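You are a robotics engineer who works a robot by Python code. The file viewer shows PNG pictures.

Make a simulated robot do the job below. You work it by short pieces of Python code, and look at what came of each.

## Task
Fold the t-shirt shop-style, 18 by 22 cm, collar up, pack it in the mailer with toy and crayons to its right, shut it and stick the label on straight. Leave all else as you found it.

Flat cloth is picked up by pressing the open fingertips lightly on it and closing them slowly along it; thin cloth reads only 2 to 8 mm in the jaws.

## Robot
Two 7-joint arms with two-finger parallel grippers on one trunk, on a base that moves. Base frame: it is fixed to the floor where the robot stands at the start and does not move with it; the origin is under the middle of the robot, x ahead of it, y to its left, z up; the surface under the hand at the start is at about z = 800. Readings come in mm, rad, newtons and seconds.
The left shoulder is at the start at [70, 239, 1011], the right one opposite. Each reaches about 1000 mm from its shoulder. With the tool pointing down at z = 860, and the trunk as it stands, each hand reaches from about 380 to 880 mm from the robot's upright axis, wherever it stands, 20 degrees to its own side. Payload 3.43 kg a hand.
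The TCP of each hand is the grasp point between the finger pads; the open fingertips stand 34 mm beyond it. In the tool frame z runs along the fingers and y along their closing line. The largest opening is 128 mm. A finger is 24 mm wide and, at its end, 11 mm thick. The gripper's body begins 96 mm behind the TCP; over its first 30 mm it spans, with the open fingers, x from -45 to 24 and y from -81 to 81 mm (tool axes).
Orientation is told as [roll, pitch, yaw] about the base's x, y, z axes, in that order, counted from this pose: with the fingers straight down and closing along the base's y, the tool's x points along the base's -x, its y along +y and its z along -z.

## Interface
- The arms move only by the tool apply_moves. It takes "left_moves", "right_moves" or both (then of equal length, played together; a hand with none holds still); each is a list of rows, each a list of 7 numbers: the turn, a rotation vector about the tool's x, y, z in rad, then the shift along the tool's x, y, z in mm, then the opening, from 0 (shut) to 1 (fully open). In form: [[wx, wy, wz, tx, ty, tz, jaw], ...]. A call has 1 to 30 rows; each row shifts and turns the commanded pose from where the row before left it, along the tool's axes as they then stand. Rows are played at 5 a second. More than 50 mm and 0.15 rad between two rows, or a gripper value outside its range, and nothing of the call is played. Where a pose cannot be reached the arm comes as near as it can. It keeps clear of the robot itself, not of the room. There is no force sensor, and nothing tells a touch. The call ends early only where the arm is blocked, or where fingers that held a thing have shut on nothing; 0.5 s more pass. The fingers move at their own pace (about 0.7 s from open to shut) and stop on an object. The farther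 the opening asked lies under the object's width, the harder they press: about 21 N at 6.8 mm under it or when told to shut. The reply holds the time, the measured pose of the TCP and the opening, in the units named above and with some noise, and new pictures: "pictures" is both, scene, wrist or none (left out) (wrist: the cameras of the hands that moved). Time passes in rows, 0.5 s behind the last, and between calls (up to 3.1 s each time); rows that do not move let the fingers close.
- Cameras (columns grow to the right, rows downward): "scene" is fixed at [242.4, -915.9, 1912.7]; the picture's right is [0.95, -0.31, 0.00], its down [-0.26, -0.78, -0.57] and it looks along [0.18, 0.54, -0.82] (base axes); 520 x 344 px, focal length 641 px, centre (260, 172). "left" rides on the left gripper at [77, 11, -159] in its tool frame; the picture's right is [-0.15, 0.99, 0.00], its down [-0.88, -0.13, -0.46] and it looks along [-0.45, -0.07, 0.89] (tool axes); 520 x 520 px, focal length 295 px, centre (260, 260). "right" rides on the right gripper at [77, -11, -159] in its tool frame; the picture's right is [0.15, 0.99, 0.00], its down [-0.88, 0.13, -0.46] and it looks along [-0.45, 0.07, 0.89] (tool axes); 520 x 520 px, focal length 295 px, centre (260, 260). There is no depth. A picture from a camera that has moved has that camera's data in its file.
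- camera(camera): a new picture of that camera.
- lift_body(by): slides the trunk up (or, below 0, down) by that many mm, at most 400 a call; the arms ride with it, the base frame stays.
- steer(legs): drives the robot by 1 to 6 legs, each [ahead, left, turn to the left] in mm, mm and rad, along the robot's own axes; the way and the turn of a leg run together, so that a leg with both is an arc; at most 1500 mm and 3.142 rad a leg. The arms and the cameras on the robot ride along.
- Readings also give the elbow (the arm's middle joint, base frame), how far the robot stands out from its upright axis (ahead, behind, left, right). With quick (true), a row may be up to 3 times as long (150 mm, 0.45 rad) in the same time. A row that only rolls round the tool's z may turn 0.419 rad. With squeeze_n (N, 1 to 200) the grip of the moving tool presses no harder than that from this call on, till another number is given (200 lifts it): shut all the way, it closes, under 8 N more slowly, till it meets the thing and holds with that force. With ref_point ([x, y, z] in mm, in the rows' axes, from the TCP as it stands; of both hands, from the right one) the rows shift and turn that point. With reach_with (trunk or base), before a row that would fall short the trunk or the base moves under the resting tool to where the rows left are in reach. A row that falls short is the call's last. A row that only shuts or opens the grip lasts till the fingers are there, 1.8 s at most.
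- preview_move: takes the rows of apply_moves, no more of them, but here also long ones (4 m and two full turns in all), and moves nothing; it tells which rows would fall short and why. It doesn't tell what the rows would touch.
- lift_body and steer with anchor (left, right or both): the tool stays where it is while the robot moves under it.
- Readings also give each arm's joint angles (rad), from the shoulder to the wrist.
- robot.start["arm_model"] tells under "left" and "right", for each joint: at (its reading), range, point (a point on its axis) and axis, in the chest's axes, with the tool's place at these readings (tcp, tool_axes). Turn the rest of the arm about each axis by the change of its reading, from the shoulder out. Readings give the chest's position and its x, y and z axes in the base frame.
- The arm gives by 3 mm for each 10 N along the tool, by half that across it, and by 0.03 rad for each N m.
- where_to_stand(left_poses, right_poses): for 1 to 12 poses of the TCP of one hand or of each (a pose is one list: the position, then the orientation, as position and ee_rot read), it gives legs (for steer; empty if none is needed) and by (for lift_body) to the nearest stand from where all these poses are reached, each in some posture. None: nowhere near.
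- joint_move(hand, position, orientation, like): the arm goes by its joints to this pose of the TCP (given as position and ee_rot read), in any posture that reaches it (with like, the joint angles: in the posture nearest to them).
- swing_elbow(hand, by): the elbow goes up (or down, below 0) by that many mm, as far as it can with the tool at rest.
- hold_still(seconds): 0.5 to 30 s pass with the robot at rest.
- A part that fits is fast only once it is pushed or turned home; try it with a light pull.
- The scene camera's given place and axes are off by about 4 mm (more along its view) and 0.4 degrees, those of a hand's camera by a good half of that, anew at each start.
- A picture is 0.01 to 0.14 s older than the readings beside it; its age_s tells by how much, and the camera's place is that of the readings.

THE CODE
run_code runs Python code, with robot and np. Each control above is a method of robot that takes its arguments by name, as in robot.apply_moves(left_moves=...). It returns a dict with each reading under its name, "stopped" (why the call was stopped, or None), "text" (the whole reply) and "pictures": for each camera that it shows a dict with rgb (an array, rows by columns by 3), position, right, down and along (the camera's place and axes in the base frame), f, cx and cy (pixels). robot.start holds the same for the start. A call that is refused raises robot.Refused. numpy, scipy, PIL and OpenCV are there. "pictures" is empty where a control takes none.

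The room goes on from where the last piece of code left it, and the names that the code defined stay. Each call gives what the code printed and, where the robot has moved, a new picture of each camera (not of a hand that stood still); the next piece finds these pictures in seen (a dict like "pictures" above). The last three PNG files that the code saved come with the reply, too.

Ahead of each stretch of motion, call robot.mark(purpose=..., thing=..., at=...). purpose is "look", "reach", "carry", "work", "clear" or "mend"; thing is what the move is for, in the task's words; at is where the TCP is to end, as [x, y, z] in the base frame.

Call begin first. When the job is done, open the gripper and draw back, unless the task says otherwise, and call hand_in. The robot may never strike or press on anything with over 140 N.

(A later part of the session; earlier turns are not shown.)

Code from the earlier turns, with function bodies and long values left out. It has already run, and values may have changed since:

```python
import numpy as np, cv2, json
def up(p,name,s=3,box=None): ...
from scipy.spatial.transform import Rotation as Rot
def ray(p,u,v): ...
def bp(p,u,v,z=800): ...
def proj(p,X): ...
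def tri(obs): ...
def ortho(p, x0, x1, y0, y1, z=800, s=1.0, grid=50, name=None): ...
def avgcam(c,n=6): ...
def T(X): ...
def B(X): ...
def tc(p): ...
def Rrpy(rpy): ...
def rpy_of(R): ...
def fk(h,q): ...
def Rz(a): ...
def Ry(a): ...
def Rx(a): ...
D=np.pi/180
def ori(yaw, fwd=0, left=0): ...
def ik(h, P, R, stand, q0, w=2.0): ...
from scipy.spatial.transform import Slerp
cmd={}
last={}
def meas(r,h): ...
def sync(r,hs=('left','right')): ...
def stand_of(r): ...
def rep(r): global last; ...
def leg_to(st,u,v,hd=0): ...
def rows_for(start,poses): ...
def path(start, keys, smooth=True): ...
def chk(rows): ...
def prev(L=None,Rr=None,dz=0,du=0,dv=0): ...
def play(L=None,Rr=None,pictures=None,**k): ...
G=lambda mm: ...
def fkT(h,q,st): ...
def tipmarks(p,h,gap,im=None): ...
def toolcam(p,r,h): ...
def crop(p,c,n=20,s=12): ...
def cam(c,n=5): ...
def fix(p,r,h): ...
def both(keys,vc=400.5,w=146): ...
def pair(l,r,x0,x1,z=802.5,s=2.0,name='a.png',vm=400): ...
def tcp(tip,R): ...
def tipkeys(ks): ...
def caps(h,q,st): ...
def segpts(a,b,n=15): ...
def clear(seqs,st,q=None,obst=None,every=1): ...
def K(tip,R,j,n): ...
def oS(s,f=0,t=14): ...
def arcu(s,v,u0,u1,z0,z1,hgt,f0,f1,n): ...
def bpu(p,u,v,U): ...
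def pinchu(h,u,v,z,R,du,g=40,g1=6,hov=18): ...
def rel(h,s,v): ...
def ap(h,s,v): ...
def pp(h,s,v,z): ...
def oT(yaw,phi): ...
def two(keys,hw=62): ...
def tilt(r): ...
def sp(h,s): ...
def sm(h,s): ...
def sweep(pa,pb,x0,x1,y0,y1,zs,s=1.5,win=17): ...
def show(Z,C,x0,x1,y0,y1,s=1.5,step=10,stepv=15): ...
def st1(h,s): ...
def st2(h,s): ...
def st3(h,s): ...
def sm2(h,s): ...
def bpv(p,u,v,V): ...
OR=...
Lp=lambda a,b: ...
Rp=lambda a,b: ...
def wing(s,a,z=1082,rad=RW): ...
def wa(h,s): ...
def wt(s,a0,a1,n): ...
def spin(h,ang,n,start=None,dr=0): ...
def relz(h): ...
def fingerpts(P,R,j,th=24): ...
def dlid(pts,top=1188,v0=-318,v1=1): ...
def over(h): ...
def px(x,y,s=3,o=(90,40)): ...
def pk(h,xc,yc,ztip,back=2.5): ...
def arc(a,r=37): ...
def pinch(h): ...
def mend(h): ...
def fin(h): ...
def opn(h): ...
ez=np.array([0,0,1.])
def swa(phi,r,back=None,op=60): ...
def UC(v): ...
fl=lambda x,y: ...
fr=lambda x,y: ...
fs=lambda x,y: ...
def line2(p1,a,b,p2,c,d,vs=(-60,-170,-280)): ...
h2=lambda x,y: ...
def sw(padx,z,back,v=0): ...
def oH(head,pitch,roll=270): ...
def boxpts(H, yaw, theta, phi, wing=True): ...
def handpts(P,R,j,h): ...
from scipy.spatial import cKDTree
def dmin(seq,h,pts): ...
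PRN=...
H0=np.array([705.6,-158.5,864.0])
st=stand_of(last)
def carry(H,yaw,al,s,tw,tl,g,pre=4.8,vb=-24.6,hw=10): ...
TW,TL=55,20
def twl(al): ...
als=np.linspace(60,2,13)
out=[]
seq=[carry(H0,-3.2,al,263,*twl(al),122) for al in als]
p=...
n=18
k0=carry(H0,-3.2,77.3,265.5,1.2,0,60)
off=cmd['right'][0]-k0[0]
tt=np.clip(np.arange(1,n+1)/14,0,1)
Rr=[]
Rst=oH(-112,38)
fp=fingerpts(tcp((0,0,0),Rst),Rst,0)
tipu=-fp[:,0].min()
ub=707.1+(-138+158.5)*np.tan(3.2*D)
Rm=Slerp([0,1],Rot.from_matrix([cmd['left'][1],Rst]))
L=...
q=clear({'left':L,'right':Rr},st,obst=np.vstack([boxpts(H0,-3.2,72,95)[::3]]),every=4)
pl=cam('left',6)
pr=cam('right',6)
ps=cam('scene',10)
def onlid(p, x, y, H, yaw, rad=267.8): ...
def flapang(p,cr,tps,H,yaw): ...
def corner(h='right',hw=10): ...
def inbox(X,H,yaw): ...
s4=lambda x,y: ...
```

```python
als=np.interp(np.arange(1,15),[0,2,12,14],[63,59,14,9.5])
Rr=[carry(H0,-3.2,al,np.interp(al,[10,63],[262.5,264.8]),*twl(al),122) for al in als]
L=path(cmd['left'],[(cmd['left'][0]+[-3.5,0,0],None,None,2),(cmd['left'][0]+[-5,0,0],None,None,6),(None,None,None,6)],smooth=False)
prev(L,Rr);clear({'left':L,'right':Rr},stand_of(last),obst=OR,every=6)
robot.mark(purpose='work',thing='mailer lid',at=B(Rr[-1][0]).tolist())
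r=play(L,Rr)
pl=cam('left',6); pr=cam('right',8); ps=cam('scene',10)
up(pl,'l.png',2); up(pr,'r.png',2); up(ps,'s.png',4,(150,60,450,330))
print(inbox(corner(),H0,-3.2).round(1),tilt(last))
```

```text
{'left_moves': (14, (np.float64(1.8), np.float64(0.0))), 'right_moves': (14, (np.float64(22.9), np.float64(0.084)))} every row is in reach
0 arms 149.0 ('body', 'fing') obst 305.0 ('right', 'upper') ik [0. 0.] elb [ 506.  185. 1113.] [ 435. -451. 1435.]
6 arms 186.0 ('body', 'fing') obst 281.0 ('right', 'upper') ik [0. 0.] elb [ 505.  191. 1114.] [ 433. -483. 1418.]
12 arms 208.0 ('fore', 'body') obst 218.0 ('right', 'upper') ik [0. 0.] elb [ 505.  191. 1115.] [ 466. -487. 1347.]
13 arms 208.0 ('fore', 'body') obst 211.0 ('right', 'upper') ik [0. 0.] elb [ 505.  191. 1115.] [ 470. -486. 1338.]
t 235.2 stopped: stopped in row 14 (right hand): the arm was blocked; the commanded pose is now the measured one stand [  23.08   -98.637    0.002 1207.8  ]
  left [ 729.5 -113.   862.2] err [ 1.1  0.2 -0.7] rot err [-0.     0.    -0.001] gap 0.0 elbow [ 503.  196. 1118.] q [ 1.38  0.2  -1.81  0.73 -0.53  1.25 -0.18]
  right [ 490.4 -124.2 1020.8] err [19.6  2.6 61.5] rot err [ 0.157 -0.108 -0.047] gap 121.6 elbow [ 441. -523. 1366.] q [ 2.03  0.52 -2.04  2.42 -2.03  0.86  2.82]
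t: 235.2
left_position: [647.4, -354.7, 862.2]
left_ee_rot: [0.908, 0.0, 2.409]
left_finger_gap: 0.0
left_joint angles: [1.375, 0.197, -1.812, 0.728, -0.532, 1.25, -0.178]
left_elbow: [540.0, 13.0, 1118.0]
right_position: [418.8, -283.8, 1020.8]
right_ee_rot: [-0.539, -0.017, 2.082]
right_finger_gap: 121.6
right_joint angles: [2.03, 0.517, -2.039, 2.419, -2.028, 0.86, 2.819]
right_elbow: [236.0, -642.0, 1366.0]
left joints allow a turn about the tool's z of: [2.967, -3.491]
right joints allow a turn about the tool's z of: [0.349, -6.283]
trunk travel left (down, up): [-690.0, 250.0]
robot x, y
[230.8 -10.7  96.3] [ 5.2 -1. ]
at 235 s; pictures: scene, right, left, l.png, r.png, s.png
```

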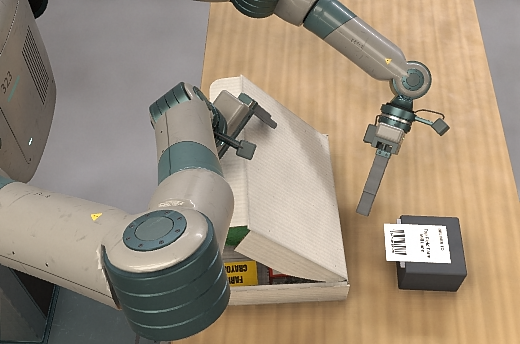

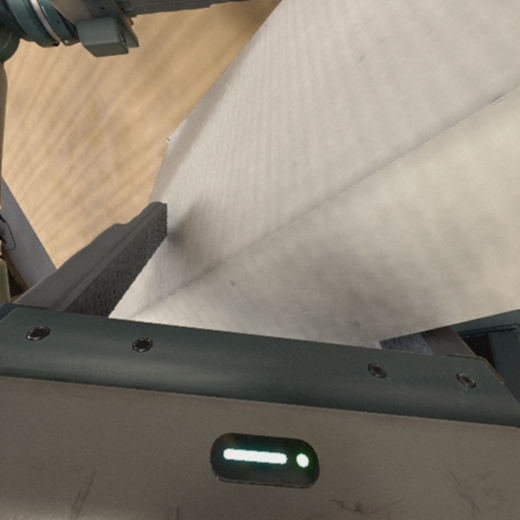

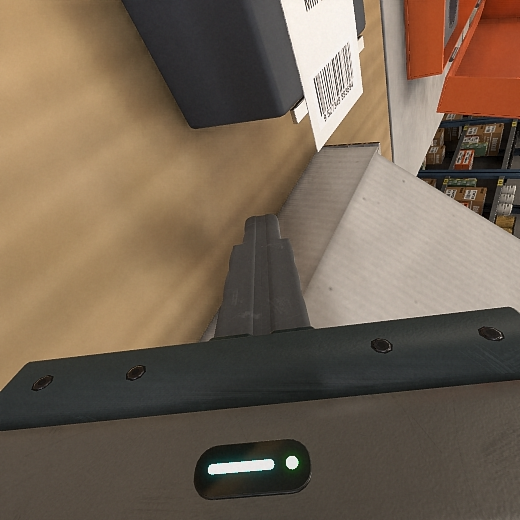

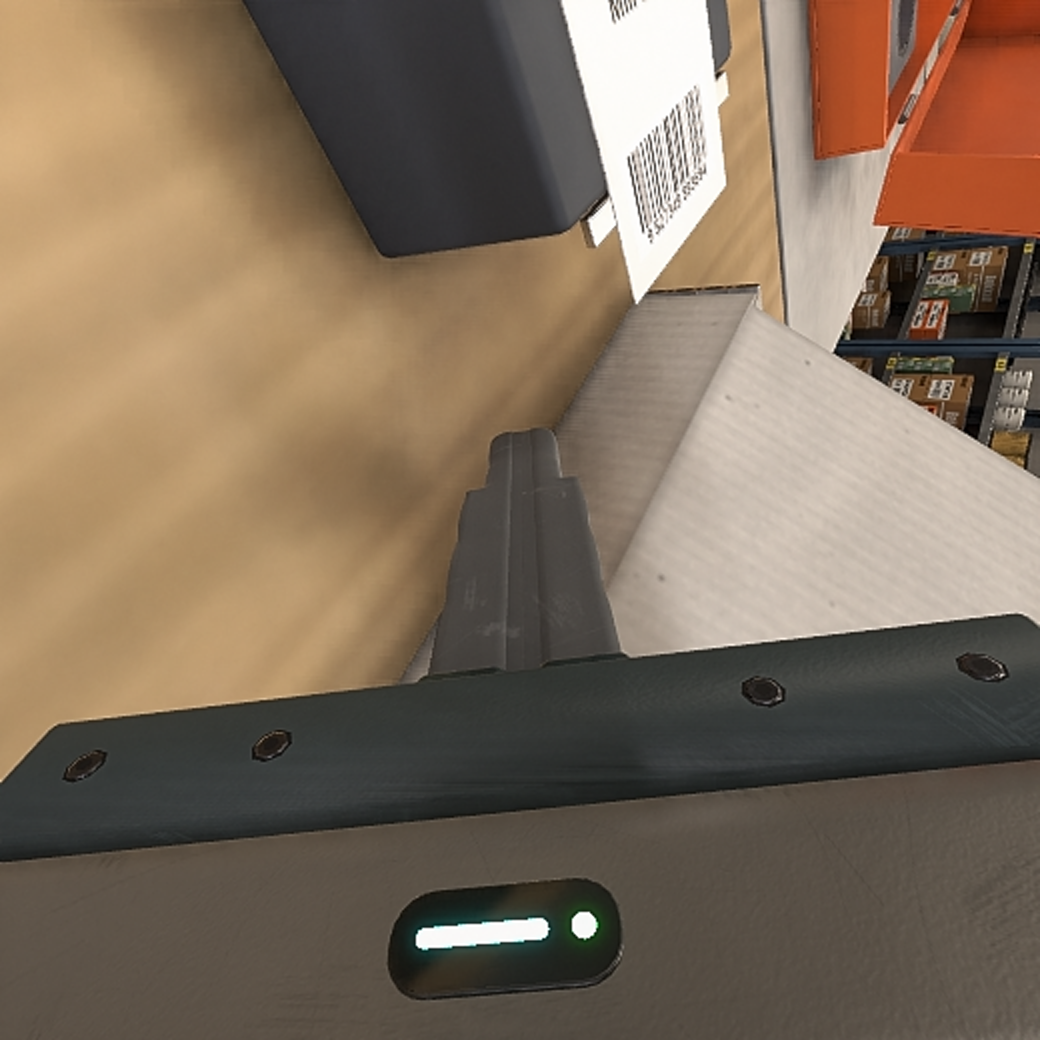

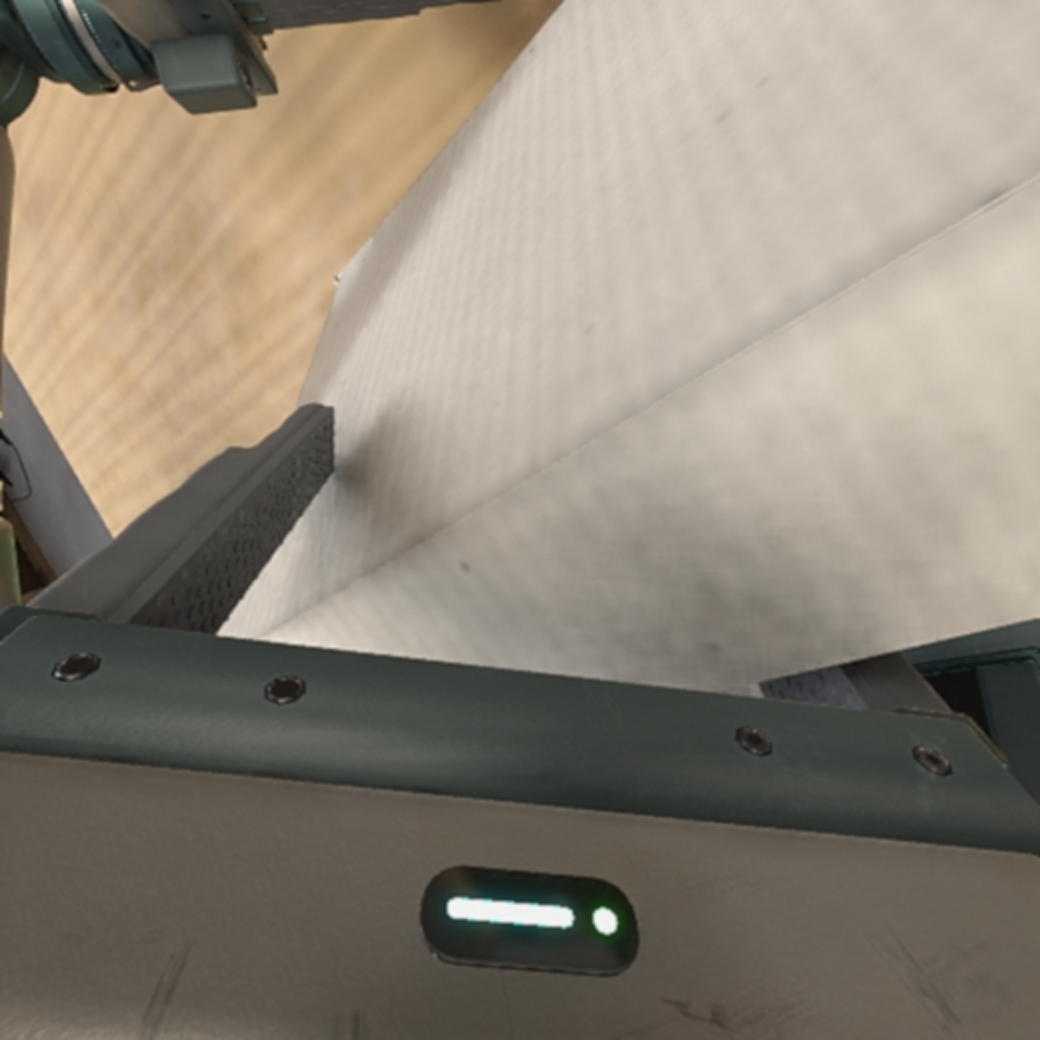

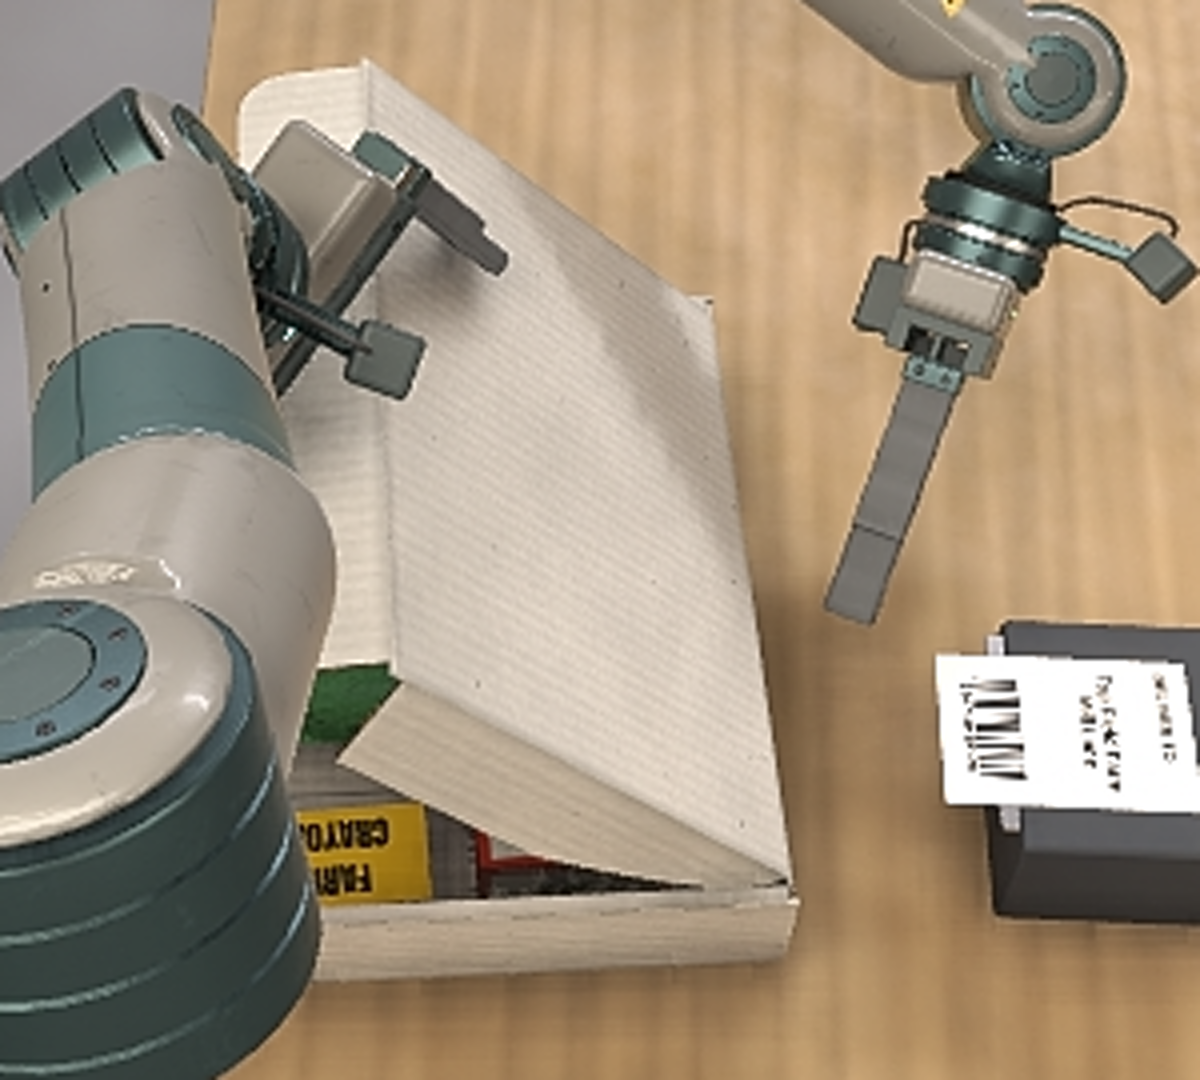

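```python
print(last['text'][600:1500])
ps=cam('scene',16)
s4=lambda x,y:(150+x/4,60+y/4)
FR=tri([(ps,*s4(797,897)),(pl,*h2(760,306))]);print('FR',FR,bp(ps,*s4(797,897),864).round(1),bp(pl,*h2(760,306),864).round(1))
print('FL',bp(ps,*s4(713,298),864).round(1),bp(pr,*h2(335,277),864).round(1))
print('right wall',[bp(ps,*s4(x,y),864).round(1) for x,y in ((797,897),(550,911),(325,923))])
print('hinge',[bp(pl,*h2(x,y),866).round(1) for x,y in ((752,305),(680,440),(612,580))])
print('crease',line2(ps,s4(366,70),s4(396,672),pr,h2(1040,175),h2(270,637)))
P,R=meas(last,'right')[:2];yb=R[:,1]*np.sign(R[0,1]);print('tips',(P+34*R[:,2]+yb*61).round(1),(P+34*R[:,2]-yb*61).round(1),R.round(2))
up(ps,'s.png',10,(230,220,360,315));up(ps,'s2.png',10,(200,65,340,160));up(pr,'r.png',12,(140,105,220,185))
```

```text
, heading: [-17.0, -95.8, -0.346]
stands out: [860.0, 300.0, 370.0, 510.0]
chest position: [-11.9, -100.6, 1207.8]
chest axes: [[0.9408, -0.339, -0.0052], [0.3391, 0.9408, 0.001], [0.0045, -0.0027, 1.0]]
stopped in row 14 (right hand): the arm was blocked; the commanded pose is now the measured one
FR (array([ 680.071, -296.037,  867.201]), [array([-1.8, -1.1]), array([-0.2, -3.9])]) [ 683.6 -296.6  864. ] [ 671.  -303.7  864. ]
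FL [656.6  37.5 864. ] [657.7  34.9 864. ]
right wall [array([ 683.6, -296.6,  864. ]), array([ 574.4, -306.5,  864. ]), array([ 475.5, -315.1,  864. ])]
hinge [array([ 681.1, -288.7,  866. ]), array([ 677.1, -197.3,  866. ]), array([ 669.7, -128. ,  866. ])]
crease [[ 487.9  -60.  1171.7]
 [ 497.4 -170.  1139.5]
 [ 506.8 -280.  1107.4]]
tips [ 536.1  -71.3 1022.9] [ 466.8 -149.9  960.3] [[ 0.76 -0.57  0.32]
 [-0.65 -0.64  0.4 ]
 [-0.02 -0.51 -0.86]]
at 235 s; pictures: s.png, s2.png, r.png
```

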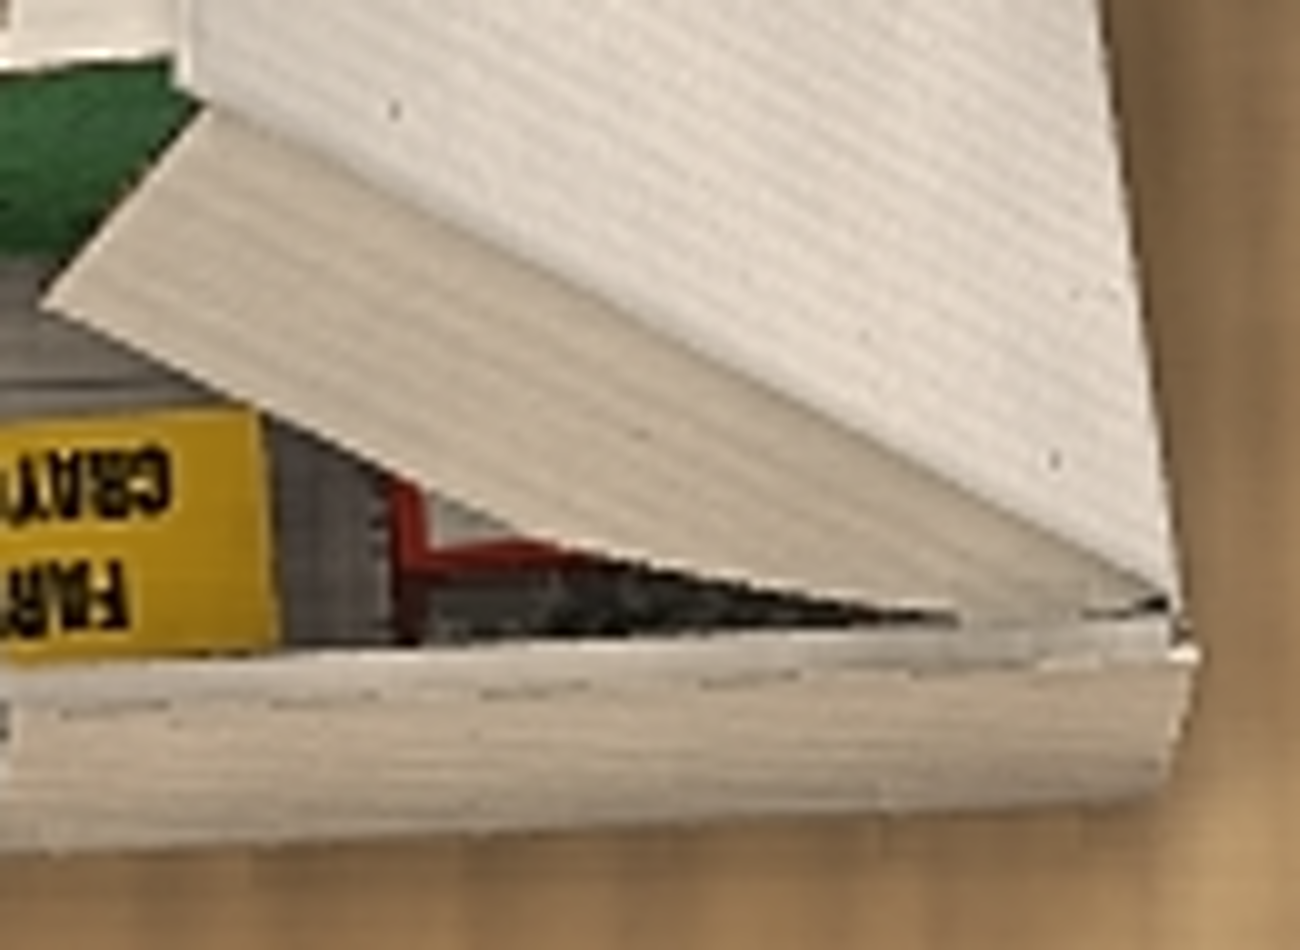

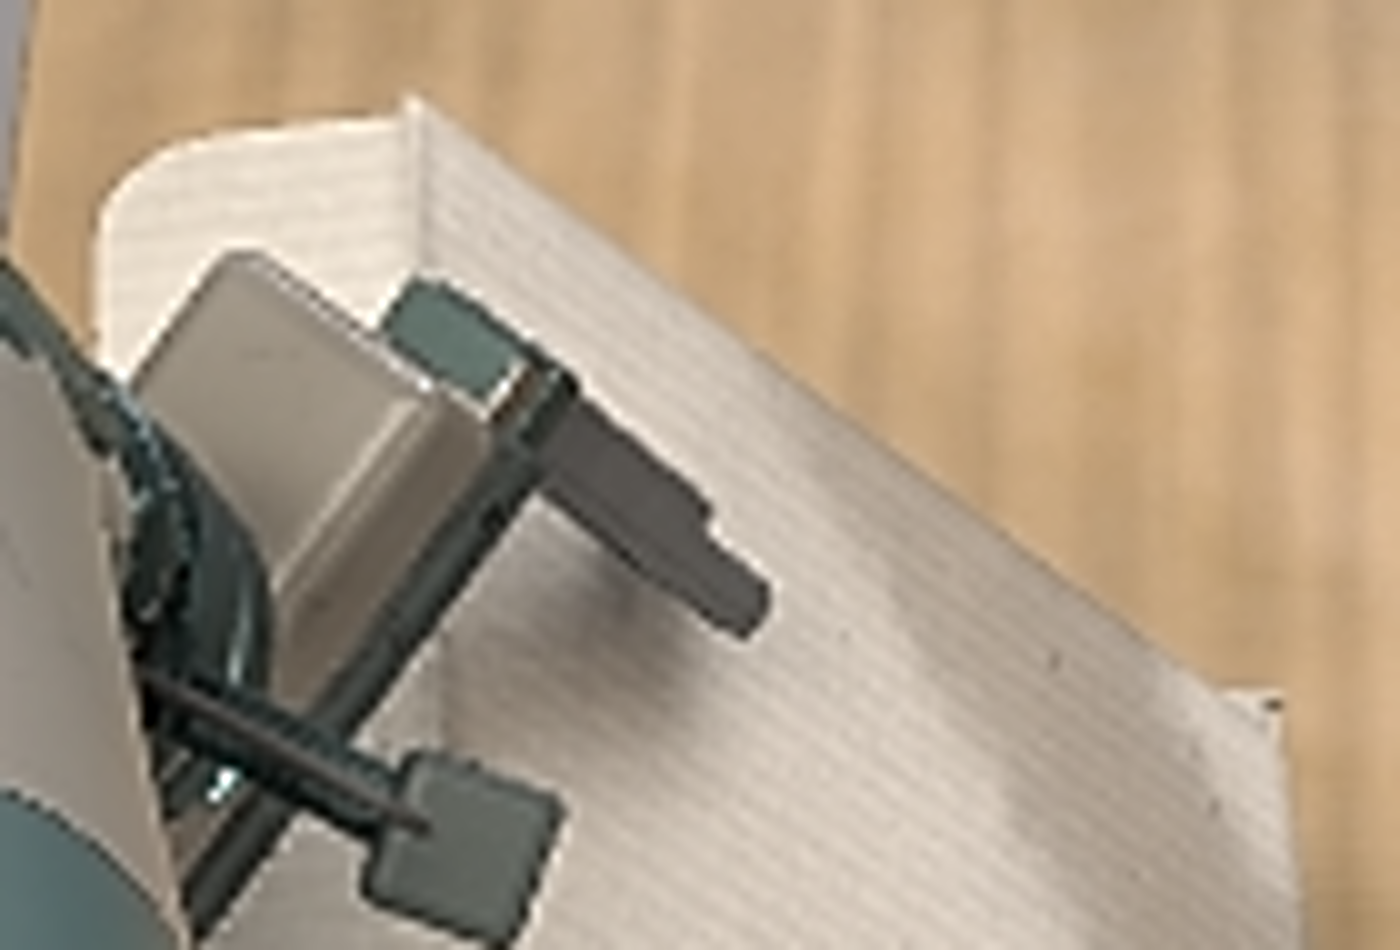

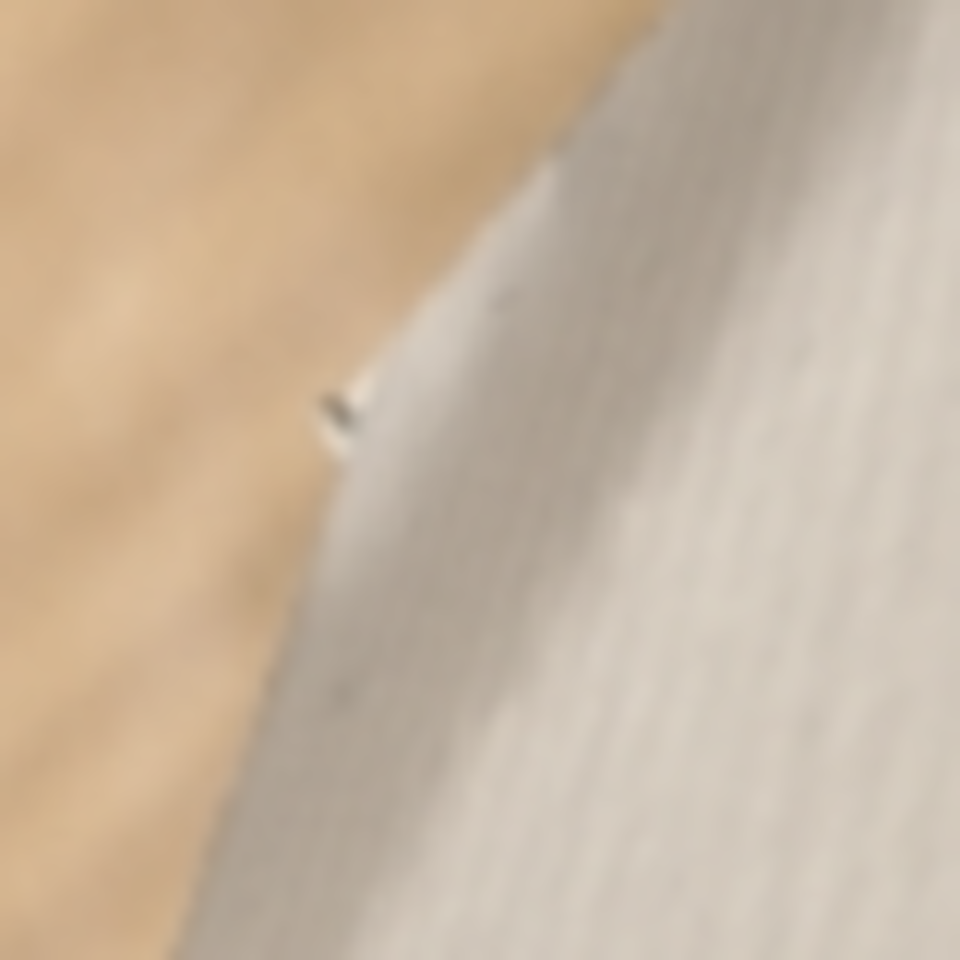

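```python
from scipy.optimize import least_squares
def frame(H,yaw,th):
    a=Rz(yaw*D)@np.array([-1.,0,0]);b=Rz(yaw*D)@np.array([0,1.,0])
    return a,b,a*np.cos(th*D)+ez*np.sin(th*D),a*np.sin(th*D)-ez*np.cos(th*D)
def ptline(p,x,y,A,Bq):
    a,b=proj(p,A),proj(p,Bq);d=b-a;d/=np.linalg.norm(d);return d[0]*(y-a[1])-d[1]*(x-a[0])
def res(x):
    H=np.array([x[0],x[1],864.]);a,b,l,n=frame(H,x[2],x[3]);o=[]
    o+=list(proj(pr,H+b*171-a*1.5)-h2(335,277))
    o+=list(0.7*(proj(ps,H+b*171-a*1.5)-s4(713,298)));o+=list(0.7*(proj(ps,H-b*171-a*1.5)-s4(797,897)))
    o+=list(0.7*(proj(ps,H+b*161+l*268-n*1.5)-(200+412/10,65+96/10)));o+=list(0.7*(proj(ps,H-b*161+l*268-n*1.5)-(230+178/10,220+90/10)))
    for q_ in ((1040,175),(270,637)): o.append(ptline(pr,*h2(*q_),H+l*267.5-n*1.2+b*60,H+l*267.5-n*1.2-b*60))
    for q_ in ((752,305),(680,440),(612,580)): o.append(.5*ptline(pl,*h2(*q_),H-a*1.2+ez*1.2,H-a*1.2+ez*1.2-b*100))
    for q_ in ((560,0),(380,228)): o.append(ptline(pr,*h2(*q_),H-a*1.2+ez*1.2+b*100,H-a*1.2+ez*1.2))
    return np.array(o)
s_=least_squares(res,[669,-131,4.8,42]);print(s_.x.round(1),s_.fun.round(1))
H2=np.array([s_.x[0],s_.x[1],864.]);Y2=s_.x[2];TH=s_.x[3]
P,R=meas(last,'right')[:2];a,b,l,n=frame(H2,Y2,TH)
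fp=fingerpts(P,R,G(121.6));print('back finger over lid',((H2-fp)@n)[(fp-P)@(R[:,1]*np.sign(R[0,1]))>0].min().round(1))
def roof(H,yaw,th,s=175,yU=-31,up=0,g=48,beta=30,half=160):
    a,b,l,n=frame(H,yaw,th)
    U=H+l*s+b*(half+yU)-n*(1.5+up)
    R=Rot.from_rotvec(b*th*D).as_matrix()@oH(-90+yaw,beta)
    e=b*np.sin(beta*D)+n*np.cos(beta*D)
    return (U+e*g/2-34*R[:,2],R,G(g))
k=roof(H2,Y2,TH,yU=10,up=20);print(k[0].round(),k[1].round(2),(k[1][:,2]@n).round(2),(k[1][:,0]@l).round(2))
Rm=Slerp([0,1],Rot.from_matrix([cmd['left'][1],k[1]]))
L=path(cmd['left'],[K((725,-30,900),Rm(.15).as_matrix(),G(10),3),K((670,70,965),Rm(.55).as_matrix(),G(35),4),(*k,5)])
prev(L);BX=boxpts(H2,Y2,TH,48);print(dmin(L,'left',BX))
q=clear({'left':L},stand_of(last),obst=np.array([[0,0,0.]]),every=3);print(q['left'].round(2))
c=caps('left',q['left'],stand_of(last));print({n_:int(cKDTree(BX).query(segpts(a_[0],a_[1]))[0].min()-a_[2]) for n_,a_ in c.items()})
```

```text
[ 669.5 -132.9    4.8   49. ] [-0.8  1.9  0.  -0.1  0.8  2.4 -0.3 -1.   0.6  1.5 -0.2  0.6  1.   0.1  0.7 -1.1  1.6]
back finger over lid 1.3
[ 551.   69. 1008.] [[ 0.65  0.69 -0.3 ]
 [ 0.05 -0.44 -0.89]
 [-0.76  0.57 -0.33]] 0.5 -1.0
{'left_moves': (12, (np.float64(44.7), np.float64(0.101)))} every row is in reach
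[42, 51, 58, 64, 69, 79, 82, 76, 68, 57, 45, 23]
0 arms 231.0 ('body', 'fing') obst 1111.0 ('right', 'fing') ik [0.] elb [ 505.  217. 1125.] [ 443. -522. 1369.]
3 arms 237.0 ('fing', 'fing') obst 1111.0 ('right', 'fing') ik [0.] elb [ 491.  286. 1153.] [ 443. -522. 1369.]
6 arms 232.0 ('fing', 'fing') obst 1111.0 ('right', 'fing') ik [0.] elb [ 448.  377. 1179.] [ 443. -522. 1369.]
9 arms 183.0 ('fing', 'fing') obst 1111.0 ('right', 'fing') ik [0.] elb [ 401.  438. 1196.] [ 443. -522. 1369.]
11 arms 137.0 ('fing', 'fing') obst 1111.0 ('right', 'fing') ik [0.] elb [ 368.  470. 1201.] [ 443. -522. 1369.]
[ 1.59  0.94 -1.94  1.68 -0.23  1.08  0.7 ]
{'upper': 312, 'fore': 239, 'wrist': 158, 'body': 145, 'motor': 140, 'cam': 188, 'fing': 17}
at 235 s; pictures: scene
```

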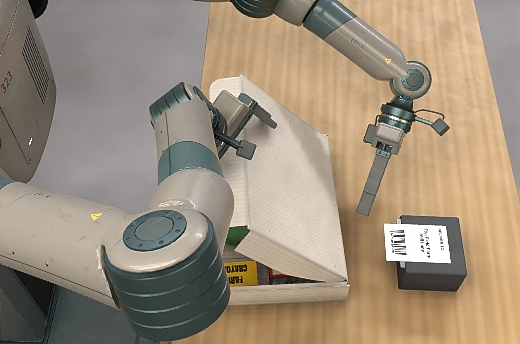

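```python
robot.mark(purpose='mend',thing='left wing of the mailer lid',at=B(L[-1][0]).tolist())
r=play(L,None)
pl=cam('left',10); ps=cam('scene',10)
up(pl,'l.png',2)
x,y=proj(pl,H2+b*165+a*20).astype(int);print(x,y)
up(pl,'l2.png',8,(max(0,x-65),max(0,y-45),x+65,y+85))
```

```text
t 239.3 stopped: None stand [  22.015  -96.577    0.001 1210.5  ]
  left [ 549.9   68.9 1007.7] err [-0.9 -0.4 -0.1] rot err [-0.004 -0.003  0.001] gap 48.3 elbow [ 363.  472. 1202.] q [ 1.58  0.94 -1.92  1.69 -0.24  1.07  0.7 ]
  right [ 490.2 -122.6 1022. ] err [-0.3  1.6  1.2] rot err [-0.027  0.013  0.005] gap 121.6 elbow [ 441. -517. 1374.] q [ 2.04  0.5  -2.05  2.4  -1.98  0.85  2.78]
209 -72
at 239 s; pictures: scene, left, l.png, l2.png
```

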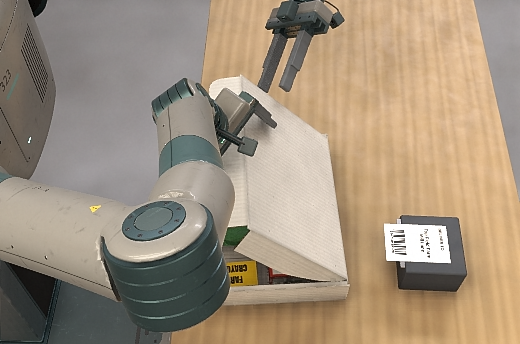

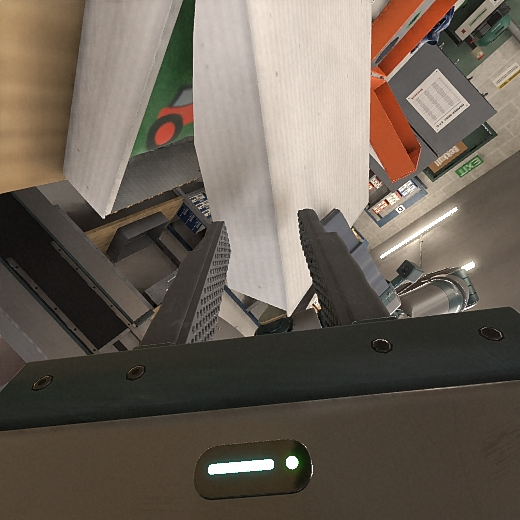

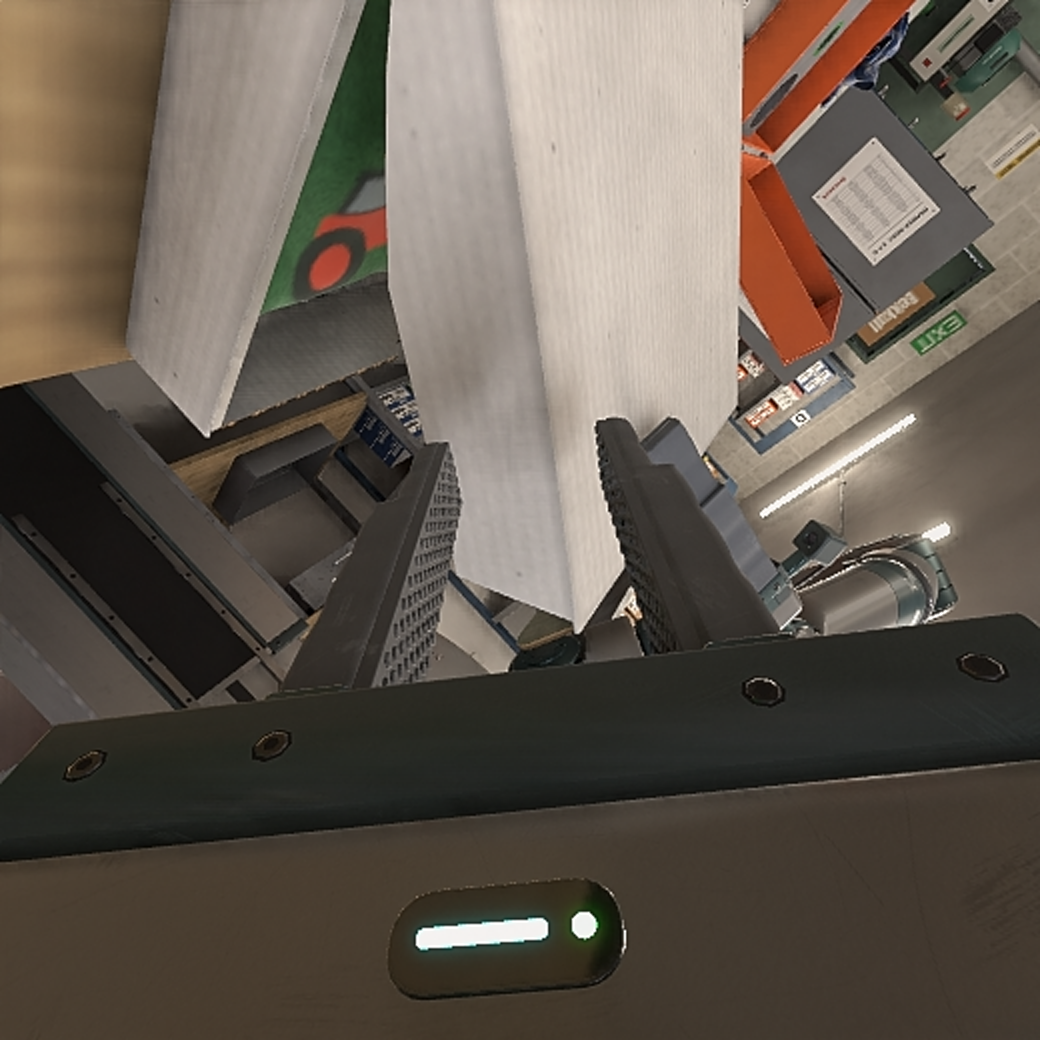

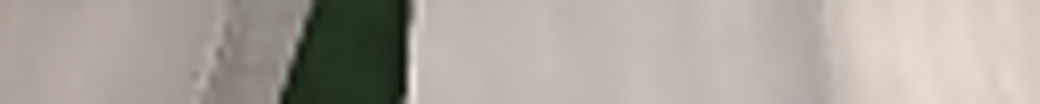

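```python
print(tilt(last))
def res2(x):
    H=np.array([x[0],x[1],864.]);a,b,l,n=frame(H,x[2],x[3]);o=list(res(x[:4])*.5)
    o+=list(proj(pl,H+b*171+a*269.5)-h2(207,437))
    for q_ in ((335,0),(232,360)): o.append(ptline(pl,*h2(*q_),H+b*171,H+b*171+a*269))
    for q_ in ((168,0),(128,340)): o.append(ptline(pl,*h2(*q_),H+b*171-ez*63,H+b*171+a*269-ez*63))
    for q_ in ((505,0),(577,620)): o.append(ptline(pl,*h2(*q_),H+b*(x[4]+1)-n+l*50,H+b*(x[4]+1)-n+l*250))
    w=n*np.sin(x[5]*D)+b*np.cos(x[5]*D)
    for q_ in ((392,300),(425,455)): o.append(ptline(pl,*h2(*q_),H+b*(x[4]+1.5)+w*52+l*50,H+b*(x[4]+1.5)+w*52+l*250))
    return np.array(o)
s_=least_squares(res2,[669,-131,4.8,49,160,85]);print(s_.x.round(1),s_.fun.round(1))
H2=np.array([s_.x[0],s_.x[1],864.]);Y2=s_.x[2];TH=s_.x[3];a,b,l,n=frame(H2,Y2,TH)
def onplane(p,x,y,X0,N):
    o,d=ray(p,x,y);return o+d*((X0-o)@N)/(d@N)
for q_ in ((389,0),(386,150),(388,280),(450,570),(573,622)):
    X=onplane(pl,*h2(*q_),H2+b*163,b)-H2;print('s,w',round(X@l),round(X@n))
print('rim',[round((onplane(pl,*h2(*q_),H2,ez)-H2)@b,1) for q_ in ((335,0),(365,0),(232,360),(255,345))])
N=b*np.cos(5*D)+n*np.sin(-5*D)
for q_ in ((45,300),(560,545),(760,595),(960,622),(1080,615),(1165,598)):
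    X=onplane(ps,230+q_[0]/10,220+q_[1]/10,H2-b*162.5,b)-H2;print('R s,w',round(X@l),round(X@n),'z',round(X[2],1))
up(ps,'s.png',14,(280,255,355,305))
```

```text
[4.1 0.8]
[ 672.5 -149.1   -3.2   51.2  220.4  104.5] [ -2.  -12.5   4.7   2.2  -3.6   4.2   6.3  -2.4  -2.4  -1.6  -8.4  19.2  10.2  25.1  39.8  -0.4   9.5 -10.2 -12.2  16.2 -10.1   7.6 -18.3  -1.
   1.5   0.1  -0.1]
s,w 49 61
s,w 87 73
s,w 127 84
s,w 249 83
s,w 269 27
rim [np.float64(184.2), np.float64(173.1), np.float64(157.6), np.float64(147.3)]
R s,w 212 59 z 128.4
R s,w 100 40 z 52.9
R s,w 68 21 z 39.4
R s,w 43 -3 z 34.9
R s,w 35 -22 z 41.4
R s,w 34 -39 z 50.7
at 239 s; pictures: s.png
```

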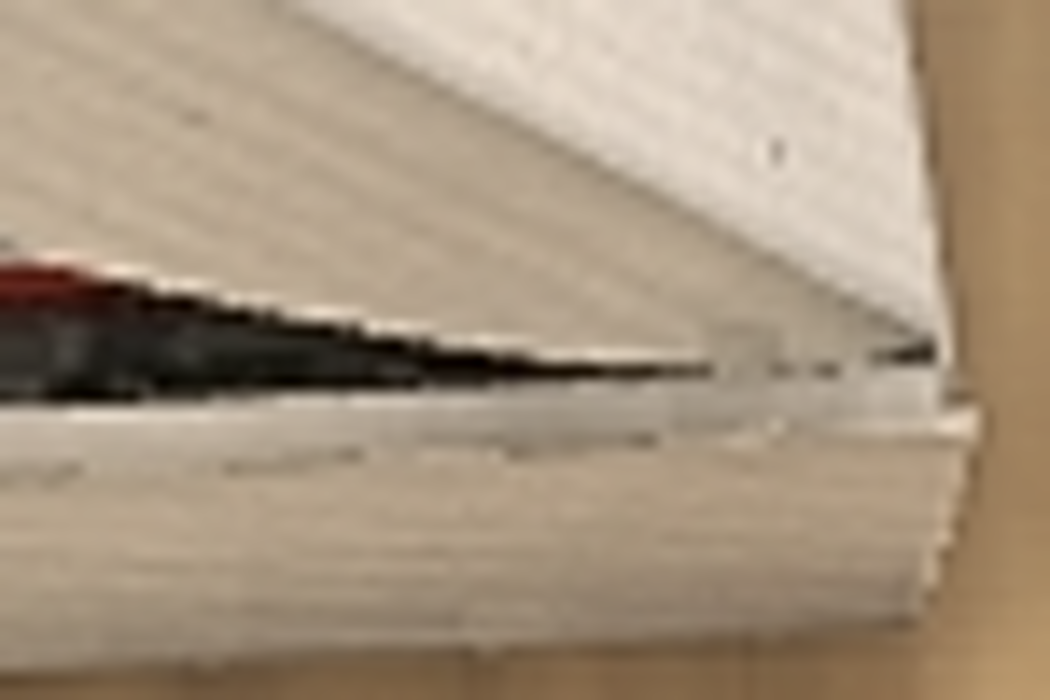

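```python
def res2(x):
    H=np.array([x[0],x[1],864.]);a,b,l,n=frame(H,x[2],x[3]);r0=res(x[:4]);o=list(np.r_[r0[:12],r0[15:]])
    k=.6
    o+=list(k*(proj(pl,H+b*171+a*269.5)-h2(207,437)))
    for q_ in ((335,0),(232,360)): o.append(k*ptline(pl,*h2(*q_),H+b*171,H+b*171+a*269))
    for q_ in ((168,0),(128,340)): o.append(k*ptline(pl,*h2(*q_),H+b*171-ez*63,H+b*171+a*269-ez*63))
    for q_ in ((505,0),(577,620)): o.append(k*ptline(pl,*h2(*q_),H+b*(161)-n+l*50,H+b*(161)-n+l*250))
    w=n*np.sin(x[4]*D)+b*np.cos(x[4]*D)
    for q_ in ((392,300),(425,455)): o.append(k*ptline(pl,*h2(*q_),H+b*(161.5)+w*52+l*50,H+b*(161.5)+w*52+l*250))
    return np.array(o)
s_=least_squares(res2,[669,-131,4.8,49,85]);print(s_.x.round(1),s_.fun.round(1))
H2=np.array([s_.x[0],s_.x[1],864.]);Y2=s_.x[2];TH=s_.x[3];a,b,l,n=frame(H2,Y2,TH)
for q_ in ((389,0),(386,150),(388,280),(450,570),(573,622)):
    X=onplane(pl,*h2(*q_),H2+b*165,b)-H2;print('s,w',round(X@l),round(X@n))
print('rim',[round((onplane(pl,*h2(*q_),H2,ez)-H2)@b,1) for q_ in ((335,0),(365,0),(232,360),(255,345))])
for q_ in ((45,300),(560,545),(760,595),(960,622),(1080,615),(1165,598)):
    X=onplane(ps,230+q_[0]/10,220+q_[1]/10,H2-b*162.5,b)-H2;print('R s,w',round(X@l),round(X@n),'z',round(X[2],1))
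P,R=meas(last,'right')[:2];fp=fingerpts(P,R,G(121.6));print('back finger over lid',((H2-fp)@n)[(fp-P)@(R[:,1]*np.sign(R[0,1]))>0].min().round(1))
```

```text
[ 670.1 -130.2    4.7   48.8   76.5] [-2.2  2.5  0.2 -0.8  0.9  1.5 -0.2 -1.6  0.5  0.5 -0.3  0.9 -0.2  2.3 -0.3 -1.   3.1 -0.7  1.9 -0.7 -2.4 -0.  -0.5  0.5]
s,w 39 32
s,w 75 45
s,w 114 57
s,w 241 61
s,w 256 -1
rim [np.float64(175.1), np.float64(163.7), np.float64(169.6), np.float64(158.4)]
R s,w 238 56 z 142.1
R s,w 107 57 z 43.2
R s,w 66 46 z 19.0
R s,w 30 29 z 3.7
R s,w 16 12 z 4.2
R s,w 11 -2 z 9.6
back finger over lid 0.4
at 239 s; pictures: none, as the robot has not moved
```

```python
for h in ('right',):
    P,R=meas(last,h)[:2]; cmd[h]=(P,R,cmd[h][2])
def swing(k,H,yaw,deg):
    b=Rz(yaw*D)@np.array([0,1.,0]);Q=Rot.from_rotvec(b*deg*D).as_matrix()
    return (H+Q@(k[0]-H),Q@k[1],k[2])
Rr=[swing(cmd['right'],H2,Y2,d) for d in (1.5,3.5,5,5,5,5,5,5,5)]
L=path(cmd['left'],[(*roof(H2,Y2,53.8,yU=-4,up=6),3),(*roof(H2,Y2,53.8,yU=-31,up=2.5),5),(*roof(H2,Y2,53.5,yU=-31,up=0),1)])
prev(L,Rr);clear({'left':L,'right':Rr},stand_of(last),obst=OR,every=4)
robot.mark(purpose='mend',thing='left wing of the mailer lid',at=B(L[-1][0]).tolist())
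r=play(L,Rr)
pl=cam('left',8); pr=cam('right',8); ps=cam('scene',12)
up(pl,'l.png',2); up(ps,'s.png',4,(150,60,450,330))
```

```text
{'left_moves': (9, (np.float64(7.0), np.float64(0.028))), 'right_moves': (9, (np.float64(8.3), np.float64(0.035)))} every row is in reach
0 arms 132.0 ('fing', 'fing') obst 235.0 ('right', 'upper') ik [0. 0.] elb [ 372.  467. 1199.] [ 441. -516. 1378.]
4 arms 111.0 ('fing', 'fing') obst 242.0 ('right', 'upper') ik [0. 0.] elb [ 385.  455. 1196.] [ 436. -518. 1386.]
8 arms 97.0 ('fing', 'fing') obst 242.0 ('right', 'upper') ik [0. 0.] elb [ 390.  450. 1194.] [ 436. -518. 1386.]
t 242.3 stopped: None stand [  22.203  -96.509    0.001 1210.5  ]
  left [ 549.4   30.6 1003.7] err [-1.  -0.3  0.4] rot err [-0.002  0.001  0.002] gap 48.6 elbow [ 385.  451. 1195.] q [ 1.55  0.87 -1.92  1.69 -0.21  1.03  0.76]
  right [ 503.9 -122.  1037.4] err [-0.7 -0.7  0.4] rot err [-0.001  0.    -0.002] gap 121.9 elbow [ 434. -519. 1389.] q [ 2.08  0.51 -2.05  2.31 -1.74  0.79  2.59]
at 242 s; pictures: scene, right, left, l.png, s.png
```

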